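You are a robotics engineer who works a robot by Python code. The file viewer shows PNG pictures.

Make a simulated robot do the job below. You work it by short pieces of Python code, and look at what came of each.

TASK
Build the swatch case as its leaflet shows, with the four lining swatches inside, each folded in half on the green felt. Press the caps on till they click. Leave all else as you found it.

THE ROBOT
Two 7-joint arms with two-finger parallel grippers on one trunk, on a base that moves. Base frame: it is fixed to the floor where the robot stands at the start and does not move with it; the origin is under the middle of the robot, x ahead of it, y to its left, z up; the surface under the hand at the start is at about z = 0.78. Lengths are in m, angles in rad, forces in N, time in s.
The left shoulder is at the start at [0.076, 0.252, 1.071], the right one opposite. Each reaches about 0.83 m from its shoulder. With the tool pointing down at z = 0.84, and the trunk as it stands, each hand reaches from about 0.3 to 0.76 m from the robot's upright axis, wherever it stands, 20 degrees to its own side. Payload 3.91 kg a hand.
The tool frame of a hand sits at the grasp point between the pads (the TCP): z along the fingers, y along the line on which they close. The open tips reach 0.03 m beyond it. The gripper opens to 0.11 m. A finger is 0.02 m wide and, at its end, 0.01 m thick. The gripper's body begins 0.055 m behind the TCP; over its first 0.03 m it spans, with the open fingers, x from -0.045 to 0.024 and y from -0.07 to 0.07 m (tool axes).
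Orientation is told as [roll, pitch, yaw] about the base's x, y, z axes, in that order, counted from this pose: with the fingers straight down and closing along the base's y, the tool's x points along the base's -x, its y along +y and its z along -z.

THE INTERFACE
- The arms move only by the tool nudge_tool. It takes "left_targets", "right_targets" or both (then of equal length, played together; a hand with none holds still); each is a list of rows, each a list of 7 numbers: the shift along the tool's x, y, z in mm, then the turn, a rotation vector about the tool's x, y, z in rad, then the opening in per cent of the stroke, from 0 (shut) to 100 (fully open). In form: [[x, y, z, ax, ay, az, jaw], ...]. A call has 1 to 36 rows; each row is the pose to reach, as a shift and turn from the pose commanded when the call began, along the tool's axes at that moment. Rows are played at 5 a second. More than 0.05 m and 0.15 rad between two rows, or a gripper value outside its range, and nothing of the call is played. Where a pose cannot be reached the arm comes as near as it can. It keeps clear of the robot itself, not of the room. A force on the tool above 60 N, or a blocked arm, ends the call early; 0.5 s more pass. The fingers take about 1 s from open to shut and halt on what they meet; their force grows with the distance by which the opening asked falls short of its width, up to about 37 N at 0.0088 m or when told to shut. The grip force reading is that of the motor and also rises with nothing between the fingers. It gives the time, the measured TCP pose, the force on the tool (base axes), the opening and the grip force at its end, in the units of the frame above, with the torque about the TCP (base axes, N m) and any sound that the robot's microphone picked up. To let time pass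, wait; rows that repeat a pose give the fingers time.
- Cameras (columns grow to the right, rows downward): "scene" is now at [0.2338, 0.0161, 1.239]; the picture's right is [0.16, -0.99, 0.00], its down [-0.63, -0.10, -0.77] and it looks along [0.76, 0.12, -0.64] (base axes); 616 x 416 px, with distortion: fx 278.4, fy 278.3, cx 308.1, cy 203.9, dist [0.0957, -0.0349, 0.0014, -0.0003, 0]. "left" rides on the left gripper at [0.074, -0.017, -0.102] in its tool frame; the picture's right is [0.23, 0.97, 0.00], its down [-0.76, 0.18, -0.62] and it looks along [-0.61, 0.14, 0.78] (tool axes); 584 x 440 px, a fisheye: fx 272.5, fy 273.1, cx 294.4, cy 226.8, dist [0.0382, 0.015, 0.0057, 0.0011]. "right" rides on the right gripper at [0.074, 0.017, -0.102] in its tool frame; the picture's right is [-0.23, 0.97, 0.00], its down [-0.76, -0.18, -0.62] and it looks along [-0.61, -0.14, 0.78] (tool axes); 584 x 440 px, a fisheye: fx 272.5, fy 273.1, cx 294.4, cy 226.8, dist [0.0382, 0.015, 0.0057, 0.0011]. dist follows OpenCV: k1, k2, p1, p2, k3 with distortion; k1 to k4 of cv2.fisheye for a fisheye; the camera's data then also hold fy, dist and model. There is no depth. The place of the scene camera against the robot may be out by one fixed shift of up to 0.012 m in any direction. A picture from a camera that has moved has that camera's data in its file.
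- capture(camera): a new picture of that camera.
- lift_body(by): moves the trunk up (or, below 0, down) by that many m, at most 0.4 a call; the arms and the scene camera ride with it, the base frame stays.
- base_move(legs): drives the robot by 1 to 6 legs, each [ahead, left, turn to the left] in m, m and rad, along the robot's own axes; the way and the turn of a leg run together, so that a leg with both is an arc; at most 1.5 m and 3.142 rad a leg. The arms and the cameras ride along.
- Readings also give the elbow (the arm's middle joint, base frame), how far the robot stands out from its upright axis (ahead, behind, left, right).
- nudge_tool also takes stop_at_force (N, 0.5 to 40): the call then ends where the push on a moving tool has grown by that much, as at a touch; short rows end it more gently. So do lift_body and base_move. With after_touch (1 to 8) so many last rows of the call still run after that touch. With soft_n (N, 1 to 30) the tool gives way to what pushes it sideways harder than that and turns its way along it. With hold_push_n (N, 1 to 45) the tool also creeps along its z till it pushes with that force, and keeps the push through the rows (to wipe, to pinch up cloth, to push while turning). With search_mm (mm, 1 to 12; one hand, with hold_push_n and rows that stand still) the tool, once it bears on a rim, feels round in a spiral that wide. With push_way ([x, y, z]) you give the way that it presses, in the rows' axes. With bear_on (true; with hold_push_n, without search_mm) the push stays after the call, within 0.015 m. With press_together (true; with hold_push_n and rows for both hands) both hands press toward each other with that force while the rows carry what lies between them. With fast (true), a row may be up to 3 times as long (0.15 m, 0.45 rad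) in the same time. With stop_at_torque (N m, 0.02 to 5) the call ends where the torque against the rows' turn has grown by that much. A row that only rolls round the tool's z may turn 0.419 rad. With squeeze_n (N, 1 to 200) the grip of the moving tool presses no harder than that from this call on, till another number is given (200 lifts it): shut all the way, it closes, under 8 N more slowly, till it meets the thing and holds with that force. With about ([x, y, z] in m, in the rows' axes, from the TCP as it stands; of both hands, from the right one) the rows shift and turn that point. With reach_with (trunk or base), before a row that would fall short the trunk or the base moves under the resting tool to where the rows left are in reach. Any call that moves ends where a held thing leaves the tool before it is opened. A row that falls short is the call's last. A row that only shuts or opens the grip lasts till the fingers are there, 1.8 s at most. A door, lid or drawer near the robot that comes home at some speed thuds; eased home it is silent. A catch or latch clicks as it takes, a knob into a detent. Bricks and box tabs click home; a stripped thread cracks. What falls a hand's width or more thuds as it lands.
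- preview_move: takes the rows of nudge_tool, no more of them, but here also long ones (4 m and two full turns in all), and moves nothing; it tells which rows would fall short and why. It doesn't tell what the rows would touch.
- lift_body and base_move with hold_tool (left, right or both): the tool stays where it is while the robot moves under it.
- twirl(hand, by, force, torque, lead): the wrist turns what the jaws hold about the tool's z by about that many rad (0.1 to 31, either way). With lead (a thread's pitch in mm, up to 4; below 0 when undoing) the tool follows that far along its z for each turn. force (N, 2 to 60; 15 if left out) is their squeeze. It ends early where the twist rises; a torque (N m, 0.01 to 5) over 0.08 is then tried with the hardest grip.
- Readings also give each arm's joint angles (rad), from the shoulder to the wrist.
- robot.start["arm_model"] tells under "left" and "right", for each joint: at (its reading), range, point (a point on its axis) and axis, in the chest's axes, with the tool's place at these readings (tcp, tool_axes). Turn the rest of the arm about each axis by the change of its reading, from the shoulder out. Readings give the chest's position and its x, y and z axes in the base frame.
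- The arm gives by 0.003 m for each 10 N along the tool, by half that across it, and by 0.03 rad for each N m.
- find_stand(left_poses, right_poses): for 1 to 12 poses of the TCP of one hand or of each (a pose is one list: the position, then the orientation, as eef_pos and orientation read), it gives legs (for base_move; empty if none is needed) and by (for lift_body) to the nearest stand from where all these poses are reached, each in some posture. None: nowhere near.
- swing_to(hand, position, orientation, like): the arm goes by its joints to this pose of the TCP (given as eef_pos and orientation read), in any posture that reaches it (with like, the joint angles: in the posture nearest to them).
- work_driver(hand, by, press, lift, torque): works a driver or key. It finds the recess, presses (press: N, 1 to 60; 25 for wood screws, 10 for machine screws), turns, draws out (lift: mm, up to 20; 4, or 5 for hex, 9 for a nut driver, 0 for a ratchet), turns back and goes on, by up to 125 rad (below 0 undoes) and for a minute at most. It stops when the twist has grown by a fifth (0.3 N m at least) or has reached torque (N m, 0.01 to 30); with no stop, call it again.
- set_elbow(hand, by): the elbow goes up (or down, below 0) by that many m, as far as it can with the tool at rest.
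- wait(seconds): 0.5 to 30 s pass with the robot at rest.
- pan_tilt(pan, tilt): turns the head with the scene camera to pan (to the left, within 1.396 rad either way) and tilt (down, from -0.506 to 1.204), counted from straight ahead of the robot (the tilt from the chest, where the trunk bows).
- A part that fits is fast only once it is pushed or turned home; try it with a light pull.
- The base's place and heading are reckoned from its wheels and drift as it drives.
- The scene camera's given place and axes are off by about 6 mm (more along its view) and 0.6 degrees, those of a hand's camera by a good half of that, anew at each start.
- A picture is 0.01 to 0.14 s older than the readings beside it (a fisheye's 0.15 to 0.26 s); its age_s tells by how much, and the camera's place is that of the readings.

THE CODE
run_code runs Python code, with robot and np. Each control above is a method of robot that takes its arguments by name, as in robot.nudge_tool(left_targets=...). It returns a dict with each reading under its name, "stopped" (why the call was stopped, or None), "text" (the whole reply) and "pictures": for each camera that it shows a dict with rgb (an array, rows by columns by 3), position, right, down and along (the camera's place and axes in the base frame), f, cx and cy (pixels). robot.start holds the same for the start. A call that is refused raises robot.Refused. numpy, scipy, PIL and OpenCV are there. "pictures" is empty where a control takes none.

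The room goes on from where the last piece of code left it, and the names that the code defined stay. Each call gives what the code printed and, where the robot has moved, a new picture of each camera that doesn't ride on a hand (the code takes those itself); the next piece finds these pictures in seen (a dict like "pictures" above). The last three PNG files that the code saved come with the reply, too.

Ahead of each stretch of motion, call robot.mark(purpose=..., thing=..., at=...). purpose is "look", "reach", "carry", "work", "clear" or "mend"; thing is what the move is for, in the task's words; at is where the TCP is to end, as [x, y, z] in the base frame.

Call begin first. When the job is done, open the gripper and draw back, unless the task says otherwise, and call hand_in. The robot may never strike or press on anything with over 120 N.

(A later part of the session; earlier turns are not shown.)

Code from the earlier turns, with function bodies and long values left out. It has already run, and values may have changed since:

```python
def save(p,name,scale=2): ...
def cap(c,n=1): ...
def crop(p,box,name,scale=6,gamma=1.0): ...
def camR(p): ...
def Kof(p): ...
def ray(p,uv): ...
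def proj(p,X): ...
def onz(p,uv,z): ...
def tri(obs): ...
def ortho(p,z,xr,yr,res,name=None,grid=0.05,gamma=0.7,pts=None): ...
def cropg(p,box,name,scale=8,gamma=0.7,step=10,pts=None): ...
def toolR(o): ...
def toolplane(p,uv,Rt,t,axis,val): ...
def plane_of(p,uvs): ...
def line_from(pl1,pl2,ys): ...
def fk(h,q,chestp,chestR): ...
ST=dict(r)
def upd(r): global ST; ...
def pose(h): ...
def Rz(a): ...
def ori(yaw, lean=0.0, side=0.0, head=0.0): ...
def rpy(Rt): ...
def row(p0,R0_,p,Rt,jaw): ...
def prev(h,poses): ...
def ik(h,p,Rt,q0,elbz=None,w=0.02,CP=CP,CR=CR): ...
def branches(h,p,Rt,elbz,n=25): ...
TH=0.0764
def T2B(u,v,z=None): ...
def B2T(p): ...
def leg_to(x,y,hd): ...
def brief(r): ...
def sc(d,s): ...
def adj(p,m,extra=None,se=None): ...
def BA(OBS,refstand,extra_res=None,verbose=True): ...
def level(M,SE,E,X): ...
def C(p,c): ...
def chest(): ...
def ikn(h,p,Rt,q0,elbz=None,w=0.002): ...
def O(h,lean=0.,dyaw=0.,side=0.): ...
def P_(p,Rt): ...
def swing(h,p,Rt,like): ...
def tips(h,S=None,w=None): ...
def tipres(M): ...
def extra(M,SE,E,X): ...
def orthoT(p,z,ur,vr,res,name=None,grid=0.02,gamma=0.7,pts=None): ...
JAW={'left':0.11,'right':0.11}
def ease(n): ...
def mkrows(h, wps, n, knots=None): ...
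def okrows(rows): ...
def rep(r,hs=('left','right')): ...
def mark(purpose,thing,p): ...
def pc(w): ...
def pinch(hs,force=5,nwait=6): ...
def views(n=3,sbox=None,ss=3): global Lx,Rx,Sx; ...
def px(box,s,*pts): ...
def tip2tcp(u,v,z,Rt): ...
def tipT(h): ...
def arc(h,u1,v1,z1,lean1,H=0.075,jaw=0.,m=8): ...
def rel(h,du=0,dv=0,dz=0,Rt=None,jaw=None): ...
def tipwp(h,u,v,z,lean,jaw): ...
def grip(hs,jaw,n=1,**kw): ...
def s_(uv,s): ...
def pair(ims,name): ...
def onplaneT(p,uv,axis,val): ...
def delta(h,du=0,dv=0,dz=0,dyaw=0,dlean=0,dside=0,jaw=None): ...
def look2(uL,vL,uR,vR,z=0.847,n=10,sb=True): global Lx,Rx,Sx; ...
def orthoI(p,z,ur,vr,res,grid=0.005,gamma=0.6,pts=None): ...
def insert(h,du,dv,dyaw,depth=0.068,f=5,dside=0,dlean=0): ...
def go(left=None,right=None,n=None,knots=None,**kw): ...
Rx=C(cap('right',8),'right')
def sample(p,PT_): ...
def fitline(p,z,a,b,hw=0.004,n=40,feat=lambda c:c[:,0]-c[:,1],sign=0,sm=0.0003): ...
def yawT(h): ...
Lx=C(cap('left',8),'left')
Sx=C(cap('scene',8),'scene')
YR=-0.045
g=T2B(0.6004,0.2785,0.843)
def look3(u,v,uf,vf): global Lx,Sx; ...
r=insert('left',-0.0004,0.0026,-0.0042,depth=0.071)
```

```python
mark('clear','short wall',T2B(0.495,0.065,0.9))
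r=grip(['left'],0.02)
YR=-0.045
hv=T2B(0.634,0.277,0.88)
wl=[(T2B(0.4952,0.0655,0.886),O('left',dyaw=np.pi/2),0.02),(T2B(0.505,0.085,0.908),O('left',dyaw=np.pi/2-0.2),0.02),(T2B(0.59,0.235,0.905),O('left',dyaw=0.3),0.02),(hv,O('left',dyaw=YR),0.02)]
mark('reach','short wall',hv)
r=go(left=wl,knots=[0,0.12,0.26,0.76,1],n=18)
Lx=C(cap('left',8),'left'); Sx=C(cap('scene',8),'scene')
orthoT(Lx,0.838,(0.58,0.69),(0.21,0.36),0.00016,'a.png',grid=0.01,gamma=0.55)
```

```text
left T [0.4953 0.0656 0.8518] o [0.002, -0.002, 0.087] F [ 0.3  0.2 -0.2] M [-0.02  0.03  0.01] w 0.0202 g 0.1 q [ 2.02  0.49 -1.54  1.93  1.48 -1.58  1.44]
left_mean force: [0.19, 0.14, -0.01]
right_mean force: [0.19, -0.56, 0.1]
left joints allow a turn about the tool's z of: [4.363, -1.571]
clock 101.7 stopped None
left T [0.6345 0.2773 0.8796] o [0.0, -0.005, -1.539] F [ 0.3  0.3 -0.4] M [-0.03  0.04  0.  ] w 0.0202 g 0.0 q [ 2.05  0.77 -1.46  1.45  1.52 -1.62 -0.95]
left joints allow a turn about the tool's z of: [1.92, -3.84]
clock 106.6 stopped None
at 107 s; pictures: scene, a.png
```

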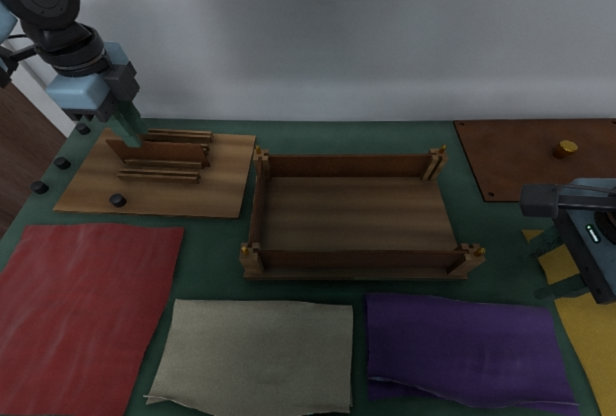

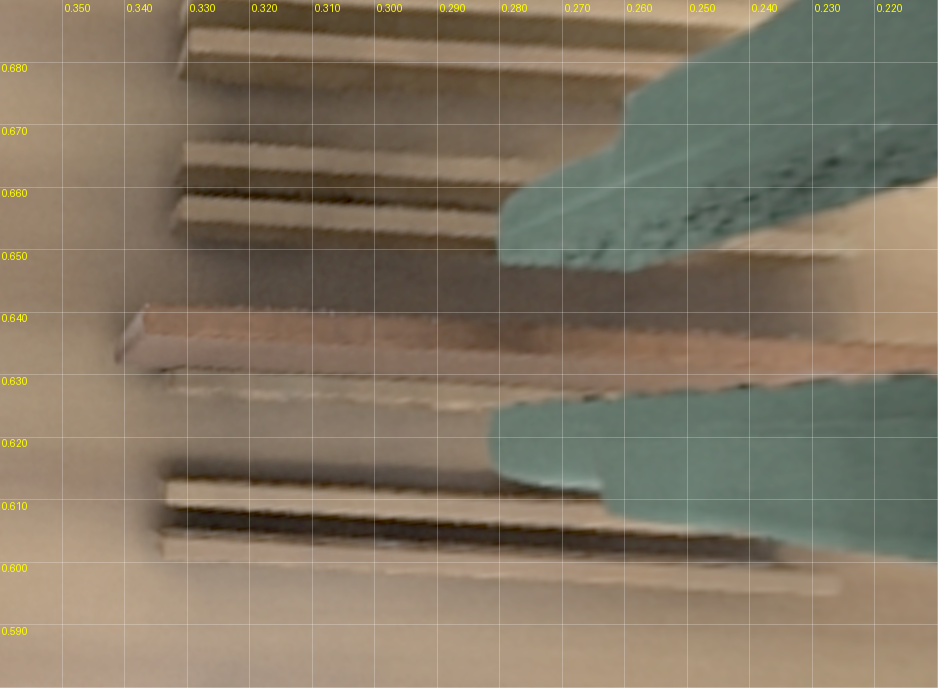

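```python
g=T2B(0.6358,0.277,0.843)
mark('reach','short wall',g)
r=go(left=[(T2B(0.6355,0.277,0.868),O('left',dyaw=YR),0.02),(g,O('left',dyaw=YR),0.02)],n=4)
if r and not r['stopped'] and np.linalg.norm(r['left_ft_force'])<2.5:
    r=grip(['left'],0.)
    if 0.003<r['left_gripper_width']<0.006 and np.linalg.norm(r['left_ft_force'])<4:
        mark('work','short wall in its rack',T2B(0.660,0.277,0.843))
        r=go(left=[rel('left',0.025)],n=4,stop_at_force=12)
        p=B2T(pose('left')[0]); yw=np.pi/2+0.0095
        cur=B2T([*ST['robot x, y, heading'][:2],0]); tgt=np.array([-0.07,-0.217,0]); dB=tgt-cur
        endL=np.array([0.4965,-0.231,0.94]); e0=endL-dB; e0[0]-=0.02; print(e0)
        wl=[(T2B(p[0]-0.0007,p[1],0.872),O('left',dyaw=YR),0.),(T2B(p[0]-0.006,p[1],0.915),O('left',dyaw=YR),0.),(T2B(0.59,0.23,0.94),O('left',dyaw=0.4),0.),(T2B(*e0),O('left',dyaw=yw),0.)]
        mark('carry','short wall',T2B(0.4965,-0.231,0.9175))
        r=go(left=wl,knots=[0,0.11,0.24,0.44,1],n=20)
        if r and not r['stopped']:
            xy=T2B(*tgt[:2]); r=upd(robot.base_move(legs=[leg_to(xy[0],xy[1],TH)])); rep(r); print(r['robot x, y, heading'])
look3(0.433,-0.231,0.596,-0.23)
```

```text
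left T [0.6354 0.2763 0.8424] o [0.0, 0.005, -1.539] F [ 0.2  0.1 -0.2] M [-0.01  0.02  0.01] w 0.0202 g 0.1 q [ 2.01  0.76 -1.51  1.44  1.48 -1.55 -0.94]
left joints allow a turn about the tool's z of: [1.92, -3.84]
clock 107.8 stopped None
left T [0.6353 0.2763 0.8424] o [0.0, 0.005, -1.539] F [ 0.2 -0.  -0.1] M [0.01 0.03 0.01] w 0.0041 g 37.3 q [ 2.    0.76 -1.51  1.44  1.48 -1.55 -0.94]
left_mean force: [0.18, 0.03, -0.21]
right_mean force: [-0.68, -0.21, -0.05]
left joints allow a turn about the tool's z of: [1.92, -3.84]
clock 108.3 stopped None
left T [0.6598 0.2767 0.8422] o [-0.003, 0.005, -1.541] F [-1.5  0.  -0.4] M [-0.01  0.14 -0.02] w 0.0041 g 36.3 q [ 2.01  0.69 -1.5   1.3   1.48 -1.55 -1.02]
left joints allow a turn about the tool's z of: [1.92, -4.014]
clock 109.8 stopped None
[ 0.5877 -0.0312  0.94  ]
left T [ 0.5874 -0.0312  0.9409] o [-0.002, -0.005, 0.085] F [ 0.2  0.1 -0.7] M [-0.01  0.03  0.  ] w 0.0041 g 36.5 q [ 2.18  0.12 -1.47  1.32  1.6  -1.68  1.22]
left joints allow a turn about the tool's z of: [4.189, -1.745]
clock 115.5 stopped None
left T [ 0.4772 -0.2324  0.9409] o [-0.003, -0.005, 0.079] F [-0.  -0.1 -0.6] M [0.   0.02 0.  ] w 0.0041 g 37.1 q [ 2.18  0.12 -1.47  1.33  1.6  -1.68  1.22]
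right T [ 0.2876 -0.4998  0.8752] o [-0.002, 0.002, -1.503] F [-0.1 -0.2 -0.3] M [ 0.04 -0.02  0.02] w 0.04 g 0.1 q [ 1.88  1.23 -1.32  2.42 -1.61  1.64 -0.38]
clock 118.2 stopped None
[-0.0513, -0.2216, 0.075]
cam [ 0.4021 -0.2504  1.0439] yaw 0.002599999999999995
at 118 s; pictures: scene, a.png, b.png
```

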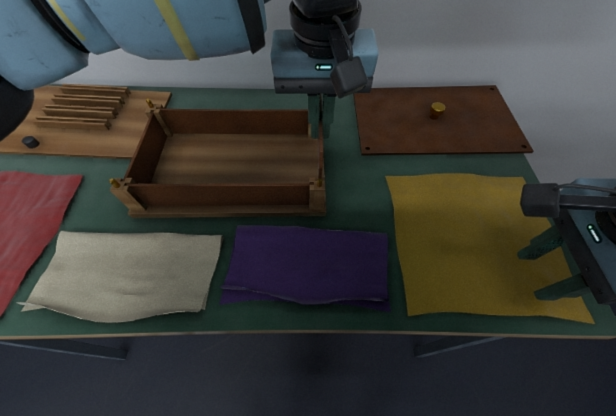

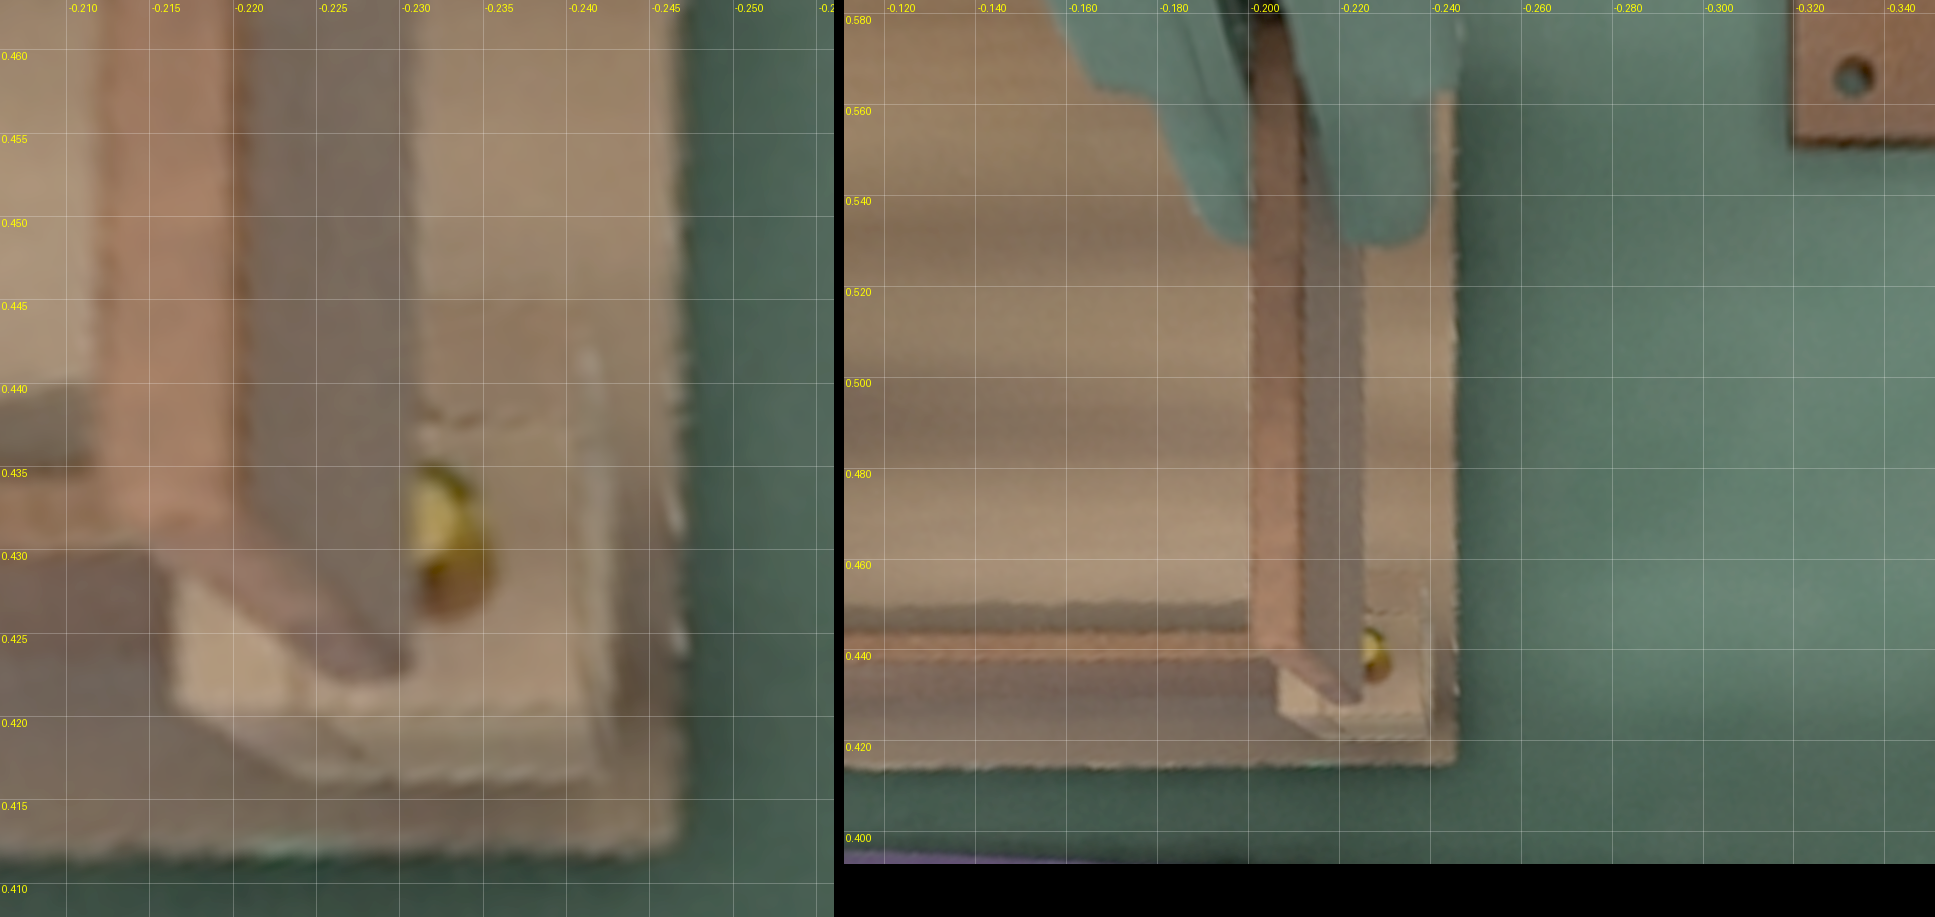

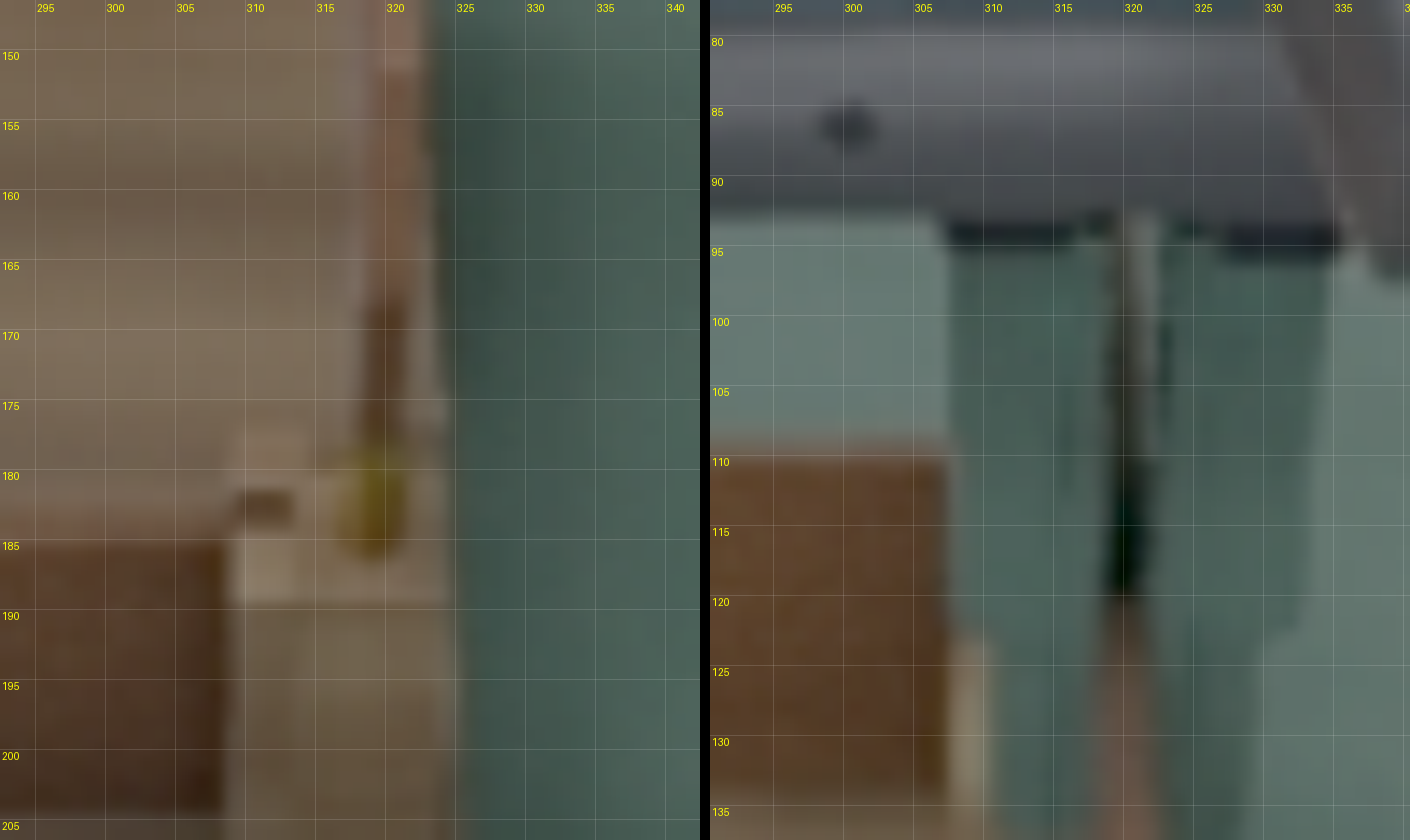

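```python
A,B,ang,sd,fr=fitline(Lx,0.789,(0.4135,-0.10),(0.4148,-0.24),hw=0.003); ct=ang+np.pi/2-yawT('left'); print(A,B,sd,fr,'case - tool',ct)
A,B,ang,sd,fr=fitline(Lx,0.789,(0.425,-0.246),(0.555,-0.2455),hw=0.003); ct2=ang-yawT('left'); print(A,B,sd,fr,'case - tool',ct2)
dy=(ct+ct2)/2+0.0022
w=delta('left',0.0206,0.0033+0.06*dy,-0.0235,dy)
mark('carry','short wall',w[0])
r=go(left=[delta('left',0.0206,0.0033+0.06*dy,-0.006,dy),w],n=6)
look3(0.436,-0.229,0.598,-0.228)
A,B,ang,sd,fr=fitline(Lx,0.789,(0.4135,-0.10),(0.4148,-0.24),hw=0.003); ct=ang+np.pi/2-yawT('left'); print(A,B,sd,fr,'case - tool',ct)
A,B,ang,sd,fr=fitline(Lx,0.789,(0.425,-0.246),(0.555,-0.2455),hw=0.003); ct2=ang-yawT('left'); print(A,B,sd,fr,'case - tool',ct2)
```

```text
[ 0.4138 -0.1   ] [ 0.4148 -0.24  ] 0.0002490651981914723 0.95 case - tool 0.004728690882233207
[ 0.425  -0.2458] [ 0.555 -0.245] 0.0001446883834248428 0.925 case - tool 0.0037691904734240152
left T [ 0.4978 -0.2284  0.9177] o [-0.003, -0.004, 0.086] F [ 0.4  0.2 -0.6] M [-0.01  0.06  0.  ] w 0.0041 g 36.5 q [ 2.14  0.1  -1.48  1.24  1.56 -1.66  1.15]
left joints allow a turn about the tool's z of: [4.014, -1.745]
clock 119.8 stopped None
cam [ 0.4232 -0.2471  1.0207] yaw 0.009600000000000017
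[ 0.4145 -0.1   ] [ 0.4158 -0.24  ] 0.00015909375591371215 1.0 case - tool -0.000246611264078175
[ 0.425 -0.245] [ 0.555 -0.244] 0.0001328140037547131 0.975 case - tool -0.0014648674099569485
at 120 s; pictures: scene, a.png, b.png
```

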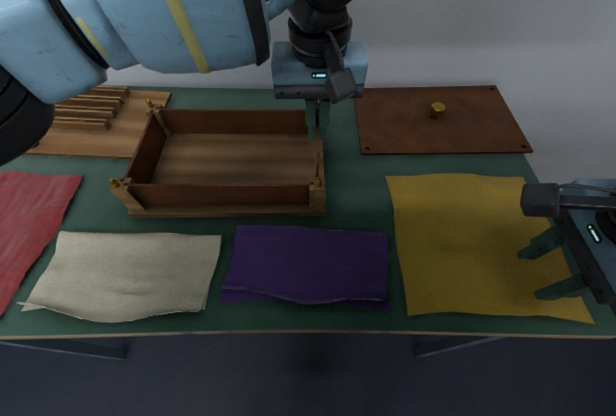

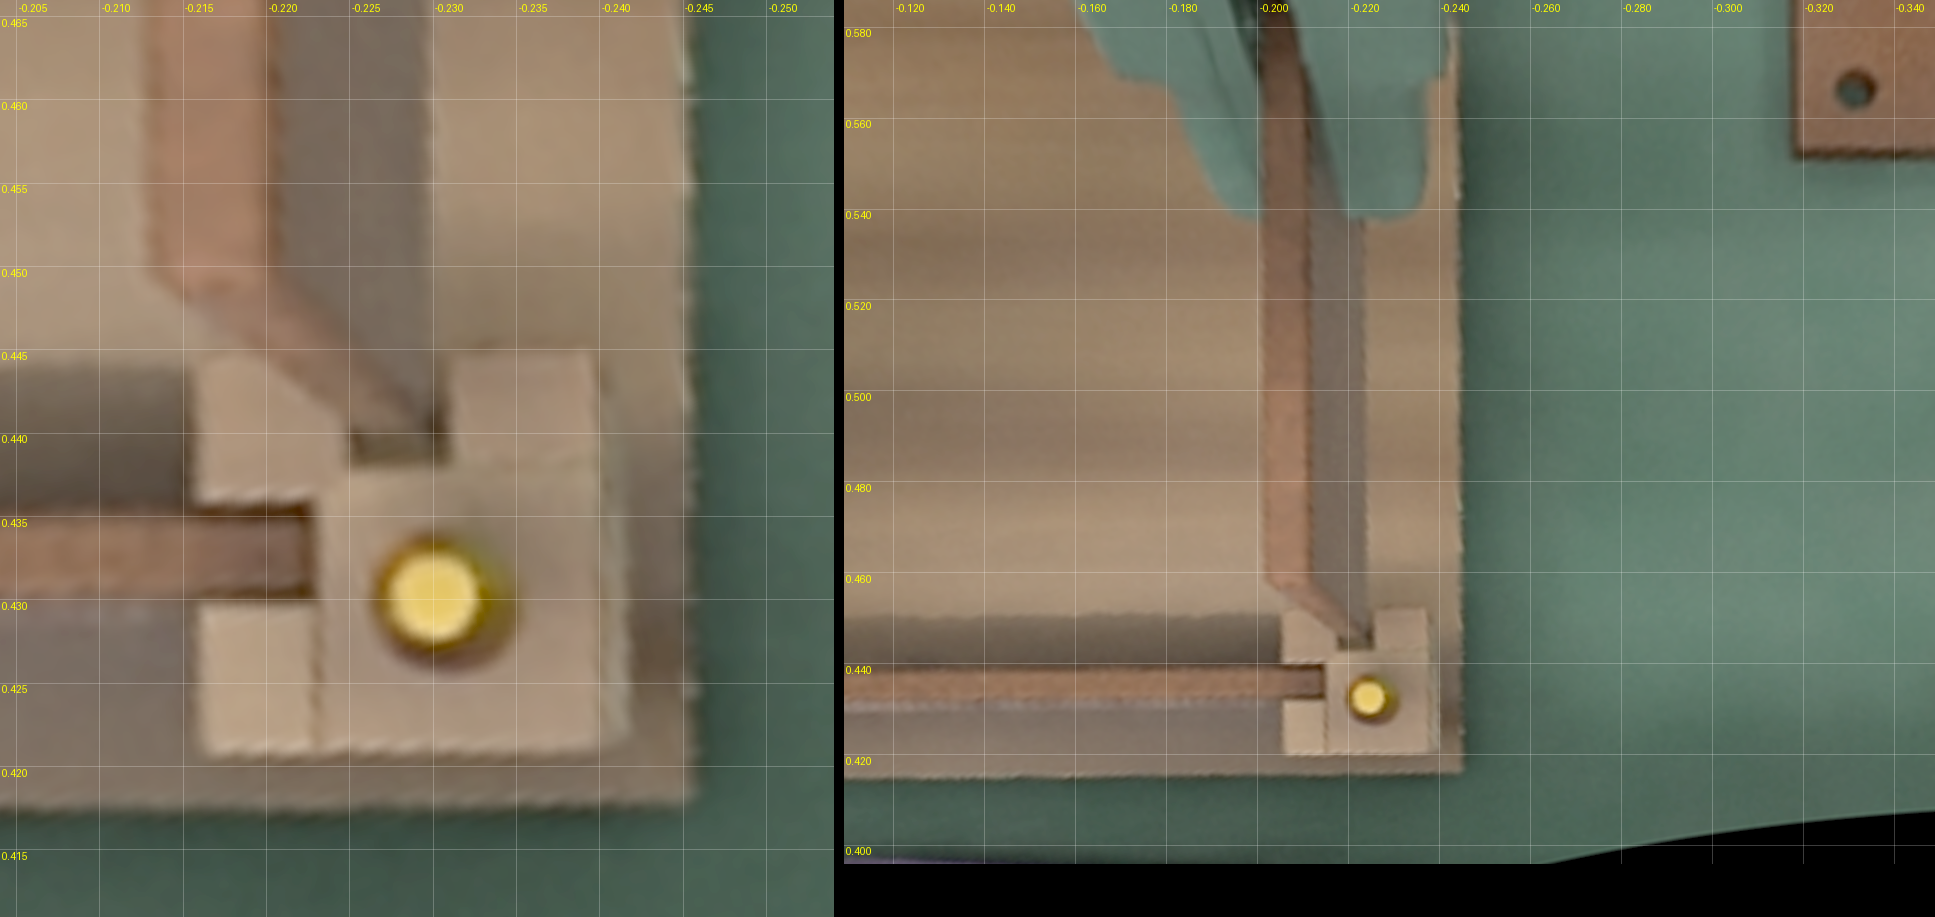

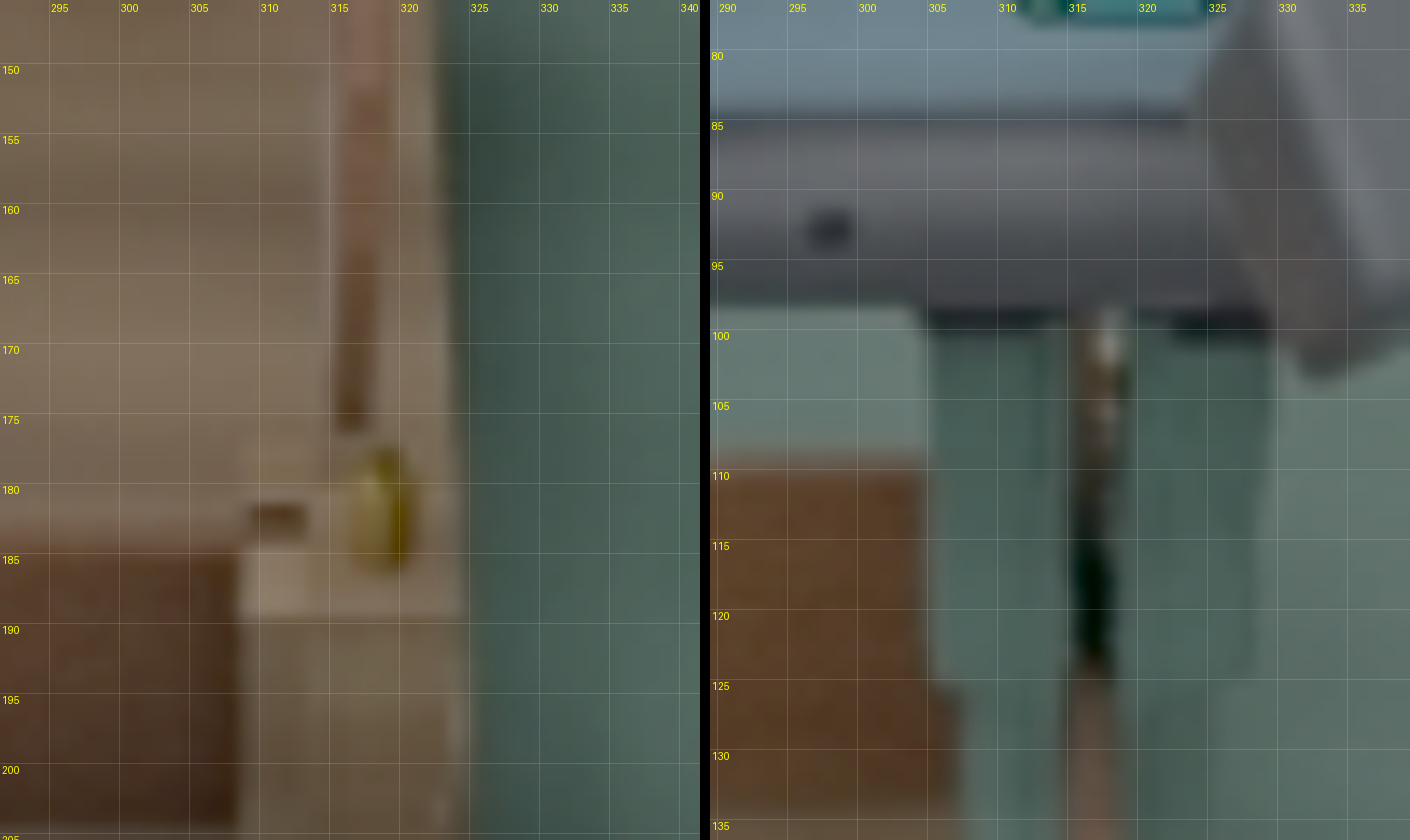

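```python
mark('work','short wall',delta('left',dz=-0.065)[0])
r=insert('left',0.0,0.0004,0.0012,depth=0.071)
look3(0.436,-0.229,0.598,-0.228)
```

```text
left T [ 0.4977 -0.2284  0.851 ] o [-0.001, -0.004, 0.087] F [0.3 0.2 0.8] M [-0.    0.08  0.03] w 0.0041 g 37.3 q [ 2.05  0.1  -1.55  1.24  1.49 -1.56  1.15]
left joints allow a turn about the tool's z of: [4.014, -2.094]
stopped in row 19 (left hand): the force on the tool changed by as much as was asked; the commanded pose now lies on the row's line, as far along as the tool got
clock 124.2 stopped stopped in row 19 (left hand): the force on the tool changed by as much as was asked; the commanded pose now lies on the row's line, as far along as the tool got
cam [ 0.4231 -0.2472  0.954 ] yaw 0.010599999999999988
at 124 s; pictures: scene, a.png, b.png
```

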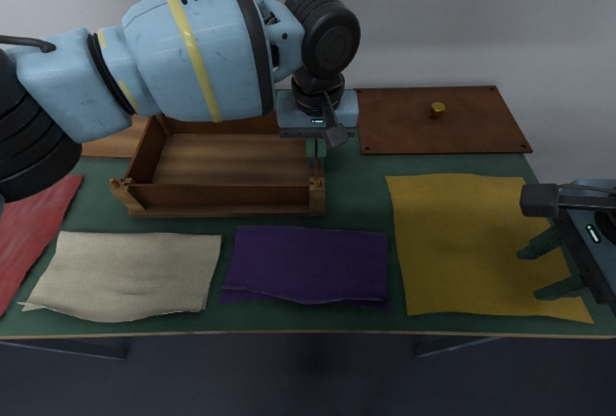

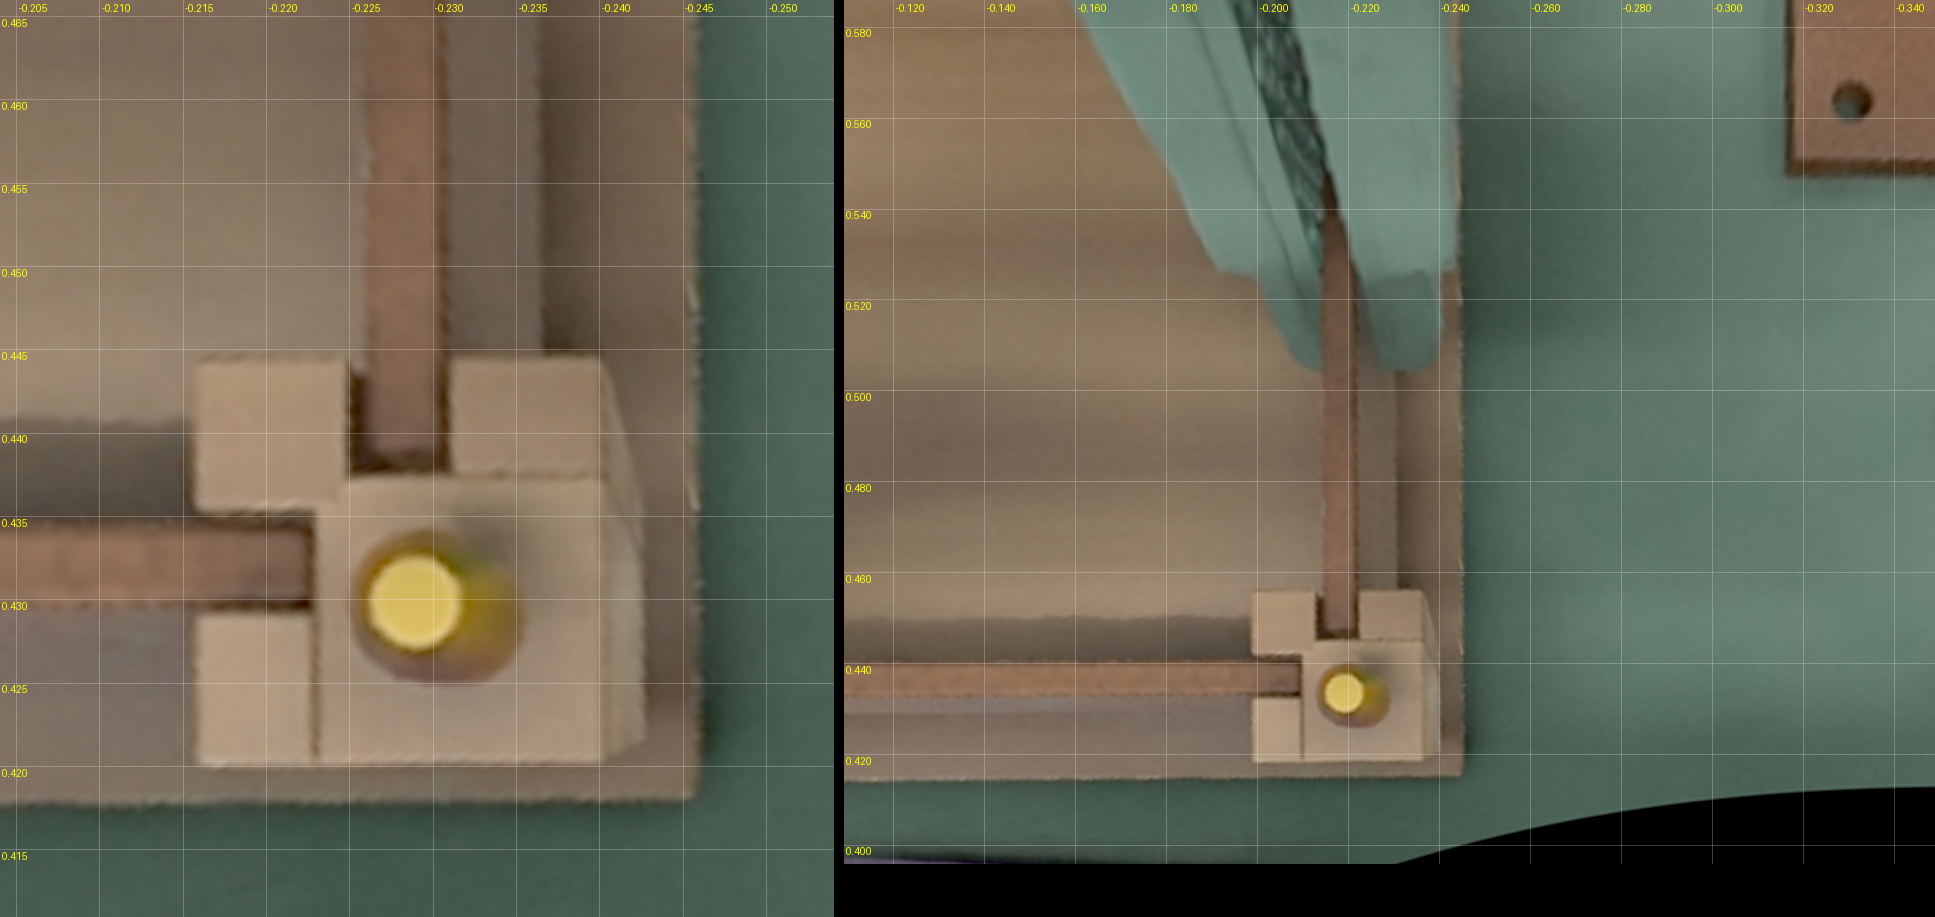

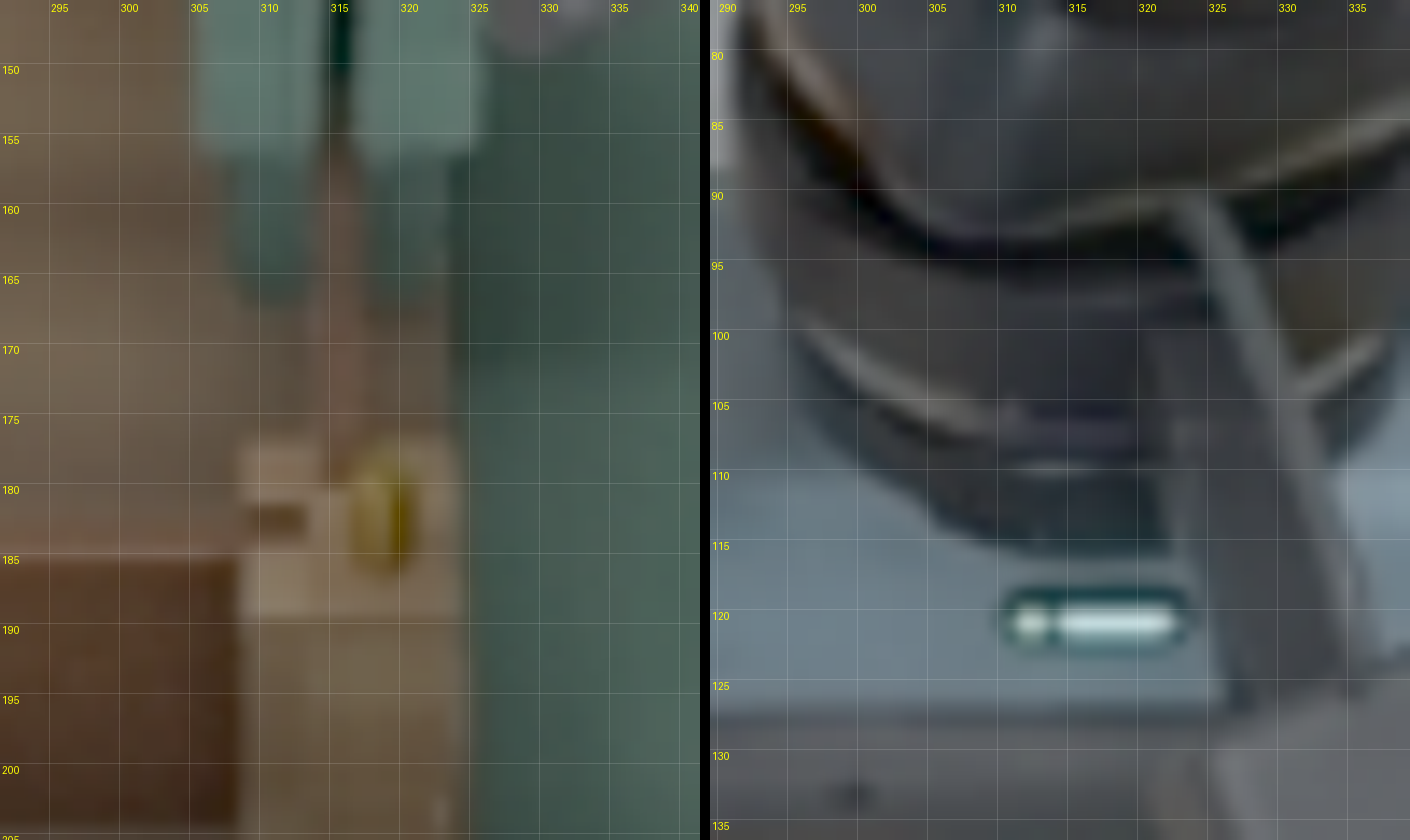

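```python
mark('clear','short wall',T2B(0.498,-0.228,0.9))
r=grip(['left'],0.02)
Sx=C(cap('scene',6),'scene')
print(B2T(onz(Sx,[(237,225.5),(387,233),(221,302),(389,310)],0.782)))
hl=T2B(0.379,-0.117,0.862); hr=T2B(0.368,-0.314,0.862)
wl=[(T2B(0.4977,-0.2284,0.885),O('left',dyaw=np.pi/2),0.02),(T2B(0.49,-0.205,0.908),O('left',dyaw=np.pi/2-0.22),0.022),(T2B(0.40,-0.125,0.905),O('left',dyaw=0.3),0.03),(hl,O('left'),0.03)]
pr=B2T(pose('right')[0])
wr=[(T2B(pr[0]+0.002,pr[1]+0.004,0.876),O('right'),0.04),(T2B(pr[0]+0.008,pr[1]+0.02,0.878),O('right'),0.038),(T2B(0.345,-0.365,0.88),O('right'),0.03),(hr,O('right'),0.03)]
mark('reach','purple lining swatch',hl)
r=go(left=wl,right=wr,knots=[0,0.12,0.26,0.74,1],n=18)
views(8)
pair([orthoI(Lx,0.783,(0.24,0.43),(-0.2,-0.04),0.0002,grid=0.01,gamma=0.5),orthoI(Rx,0.783,(0.24,0.43),(-0.39,-0.23),0.0002,grid=0.01,gamma=0.5)],'c.png')
```

```text
left T [ 0.4977 -0.2284  0.8509] o [-0.001, -0.002, 0.087] F [ 0.   0.  -0.2] M [0.   0.01 0.  ] w 0.0202 g 0.2 q [ 2.05  0.1  -1.55  1.24  1.49 -1.56  1.15]
left_mean force: [0.06, 0.1, 0.14]
right_mean force: [-0.32, -0.15, 0.01]
left joints allow a turn about the tool's z of: [4.014, -2.094]
clock 124.8 stopped None
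[[ 0.391  -0.0953  0.782 ]
 [ 0.377  -0.3466  0.782 ]
 [ 0.2675 -0.0904  0.782 ]
 [ 0.2564 -0.3299  0.782 ]]
left T [ 0.3791 -0.1167  0.8611] o [0.002, -0.005, -1.492] F [0.5 0.1 0. ] M [-0.    0.07 -0.01] w 0.0292 g 0.0 q [ 2.03  0.55 -1.52  1.99  1.49 -1.6  -0.14]
right T [ 0.368  -0.3138  0.8614] o [-0.002, 0.0, -1.494] F [-0.2 -0.3  0.1] M [ 0.05 -0.03  0.02] w 0.031 g 0.0 q [ 1.92  0.53 -1.4   2.02 -1.7   1.7  -0.12]
left joints allow a turn about the tool's z of: [2.793, -3.142]
right joints allow a turn about the tool's z of: [3.142, -2.793]
clock 130.0 stopped None
at 130 s; pictures: scene, a.png, b.png, c.png
```

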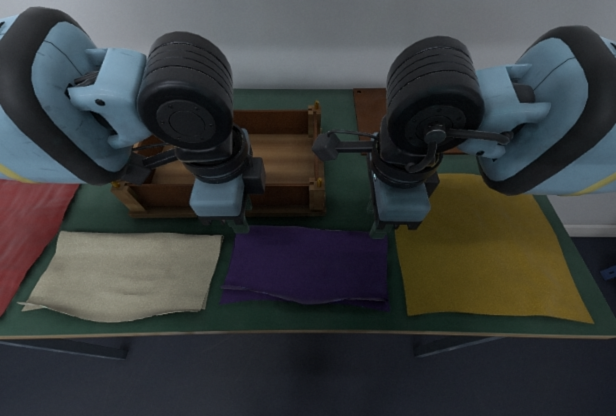

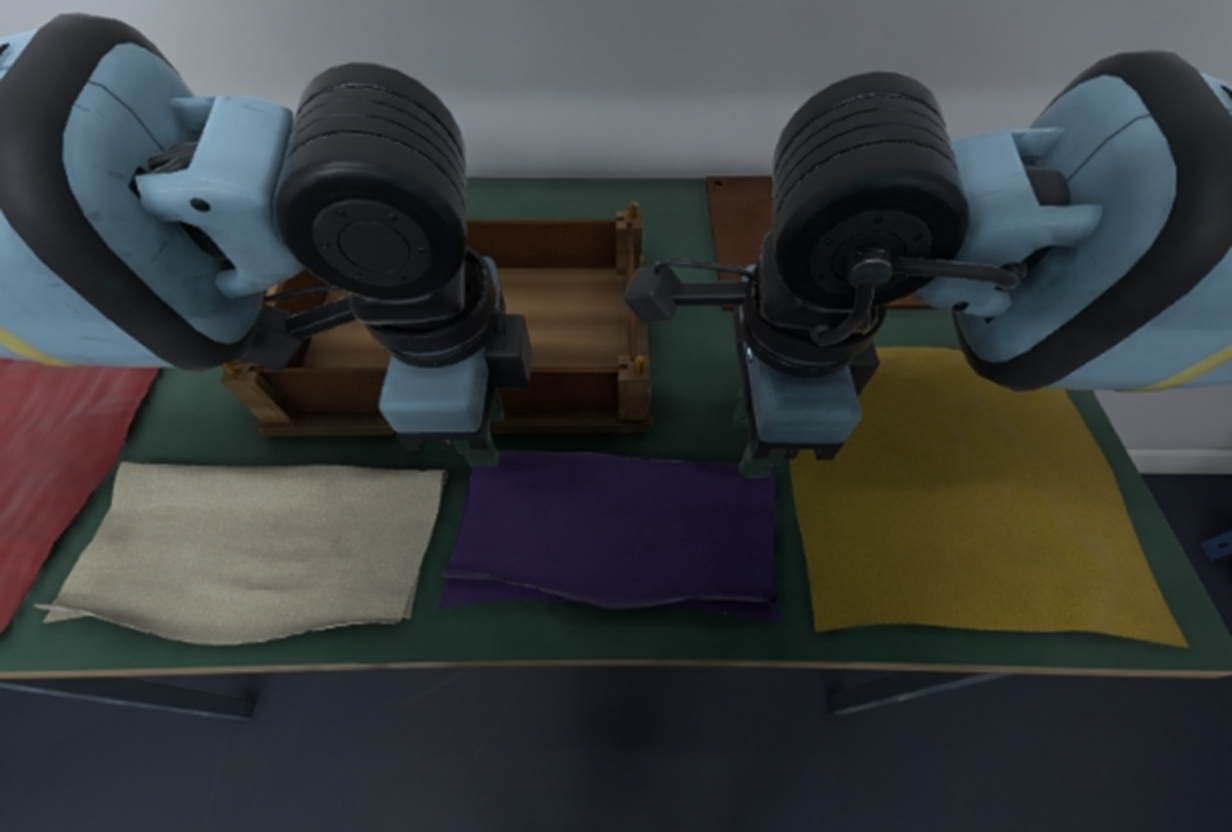

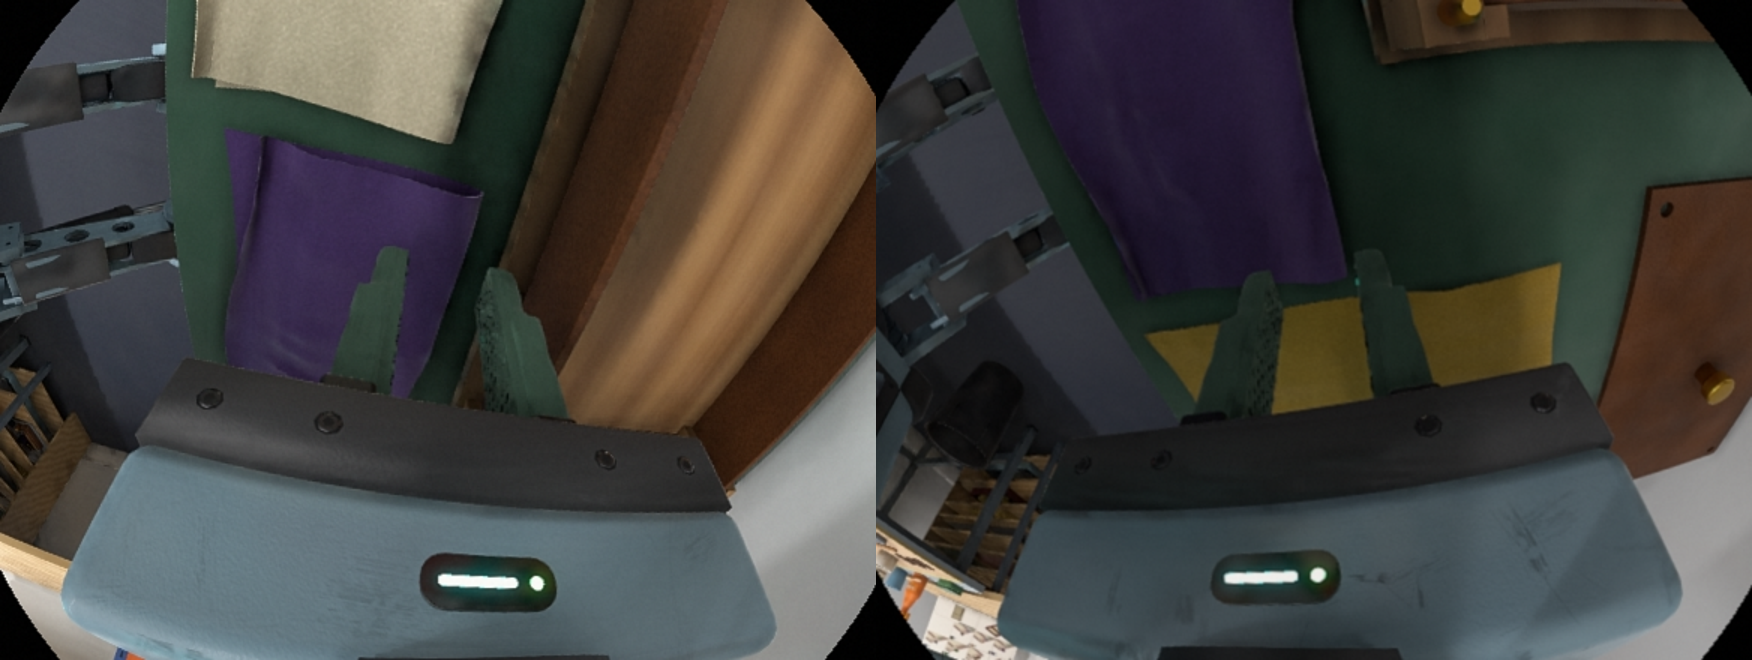

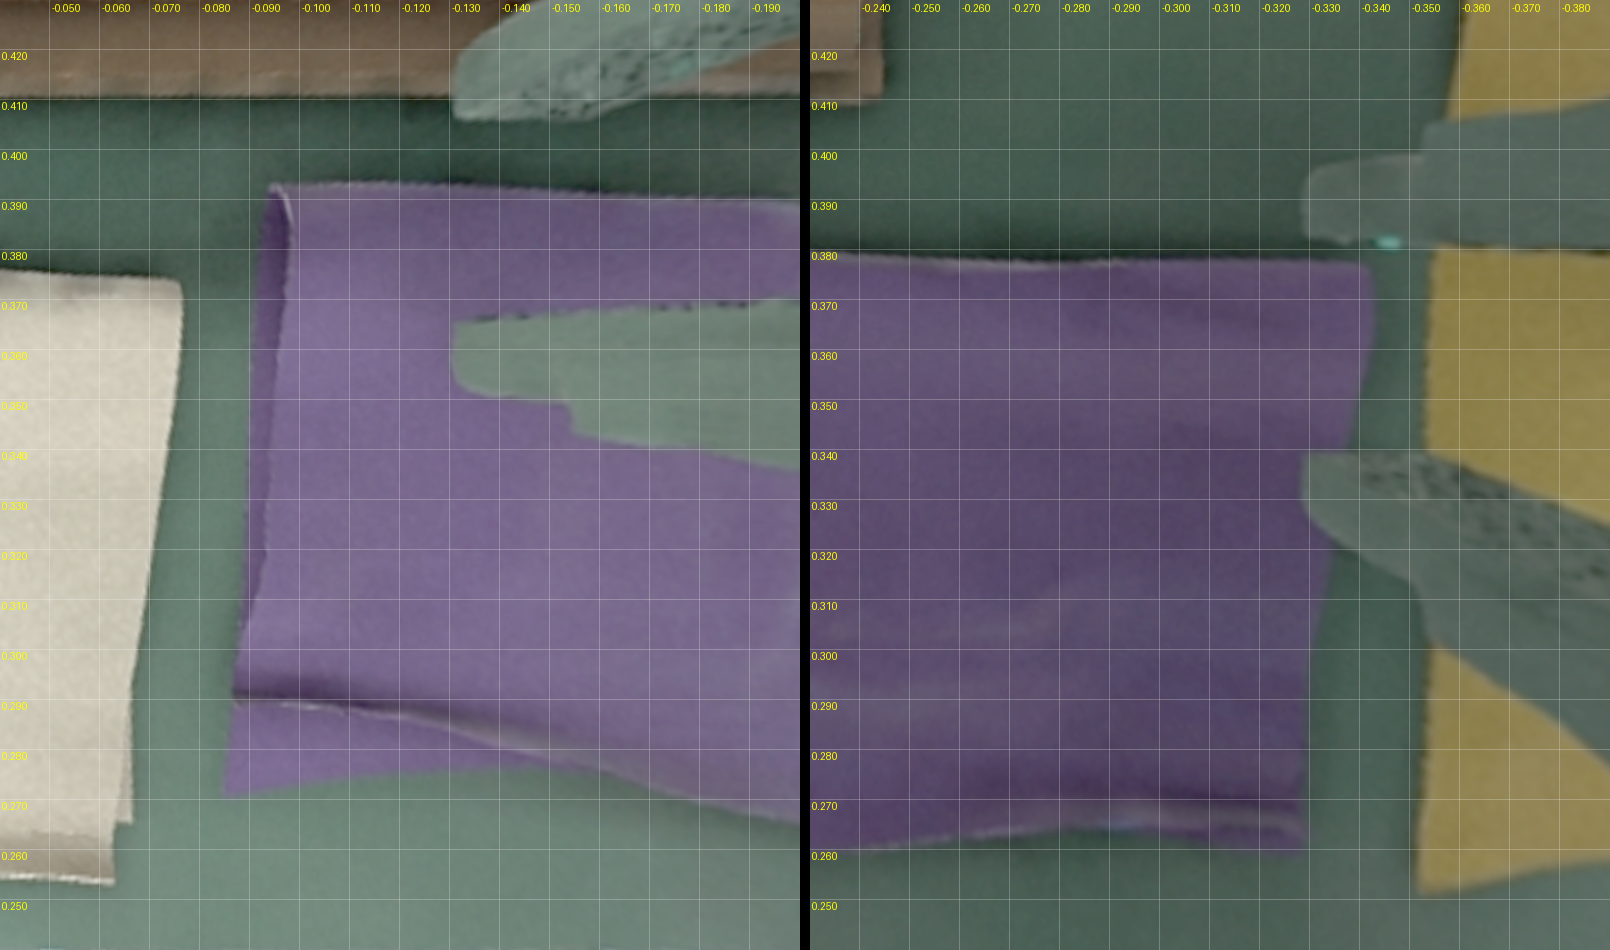

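```python
def pinch2(hs,force=5,nwait=7,frac=0.5):
    args={}
    for h in hs:
        w=JAW[h]; sgn=np.sign(B2T(pose(h)[1][:,1])[0])
        rows=[[0,0,0,0,0,0,pc(w)]]*nwait
        for s in (0.25,0.5,0.75,1.0,1.0): rows.append([0,float(-sgn*w*frac*s*1000),0,0,0,0,pc(w*(1-s))])
        args[h+'_targets']=rows
    r=upd(robot.nudge_tool(**args,hold_push_n=force))
    for h in hs: JAW[h]=0.
    rep(r,hs); return r
PLb=T2B(0.380,-0.118,0.819); PRb=T2B(0.365,-0.315,0.819)
mark('reach','purple lining swatch',PLb)
r=go(left=[(PLb+[0,0,0.02],O('left'),0.03),(PLb,O('left'),0.03)],right=[(PRb+[0,0,0.02],O('right'),0.03),(PRb,O('right'),0.03)],n=4)
if r and not r['stopped']:
    mark('work','purple lining swatch',PLb+T2B(-0.015,0,-0.008))
    r=pinch2(['left','right'],nwait=6)
views(6,sbox=(190,150,430,340),ss=5)
```

```text
left T [ 0.3803 -0.1177  0.8193] o [0.003, 0.006, -1.501] F [ 0.4  0.1 -0.2] M [0.   0.06 0.01] w 0.0292 g 0.0 q [ 1.97  0.54 -1.59  1.96  1.41 -1.54 -0.15]
right T [ 0.3648 -0.315   0.8193] o [-0.002, 0.002, -1.494] F [-0.  -0.2 -0.2] M [0.03 0.01 0.01] w 0.031 g 0.0 q [ 1.84  0.54 -1.45  2.01 -1.79  1.65 -0.13]
left joints allow a turn about the tool's z of: [2.793, -3.142]
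right joints allow a turn about the tool's z of: [3.142, -2.793]
clock 131.4 stopped None
left T [ 0.3666 -0.1184  0.8093] o [0.005, 0.0, -1.496] F [ 2.8 -1.5  5.5] M [ 0.03 -0.   -0.03] w 0.0072 g 26.8 q [ 1.95  0.55 -1.6   2.    1.38 -1.52 -0.11]
right T [ 0.3512 -0.3148  0.81  ] o [0.004, -0.002, -1.496] F [2.5 1.9 4.2] M [ 0.08 -0.04  0.  ] w 0.0022 g 10.1 q [ 1.82  0.55 -1.47  2.06 -1.83  1.64 -0.09]
left joints allow a turn about the tool's z of: [2.793, -3.316]
right joints allow a turn about the tool's z of: [3.142, -2.967]
clock 133.8 stopped None
at 134 s; pictures: scene, a.png, b.png
```

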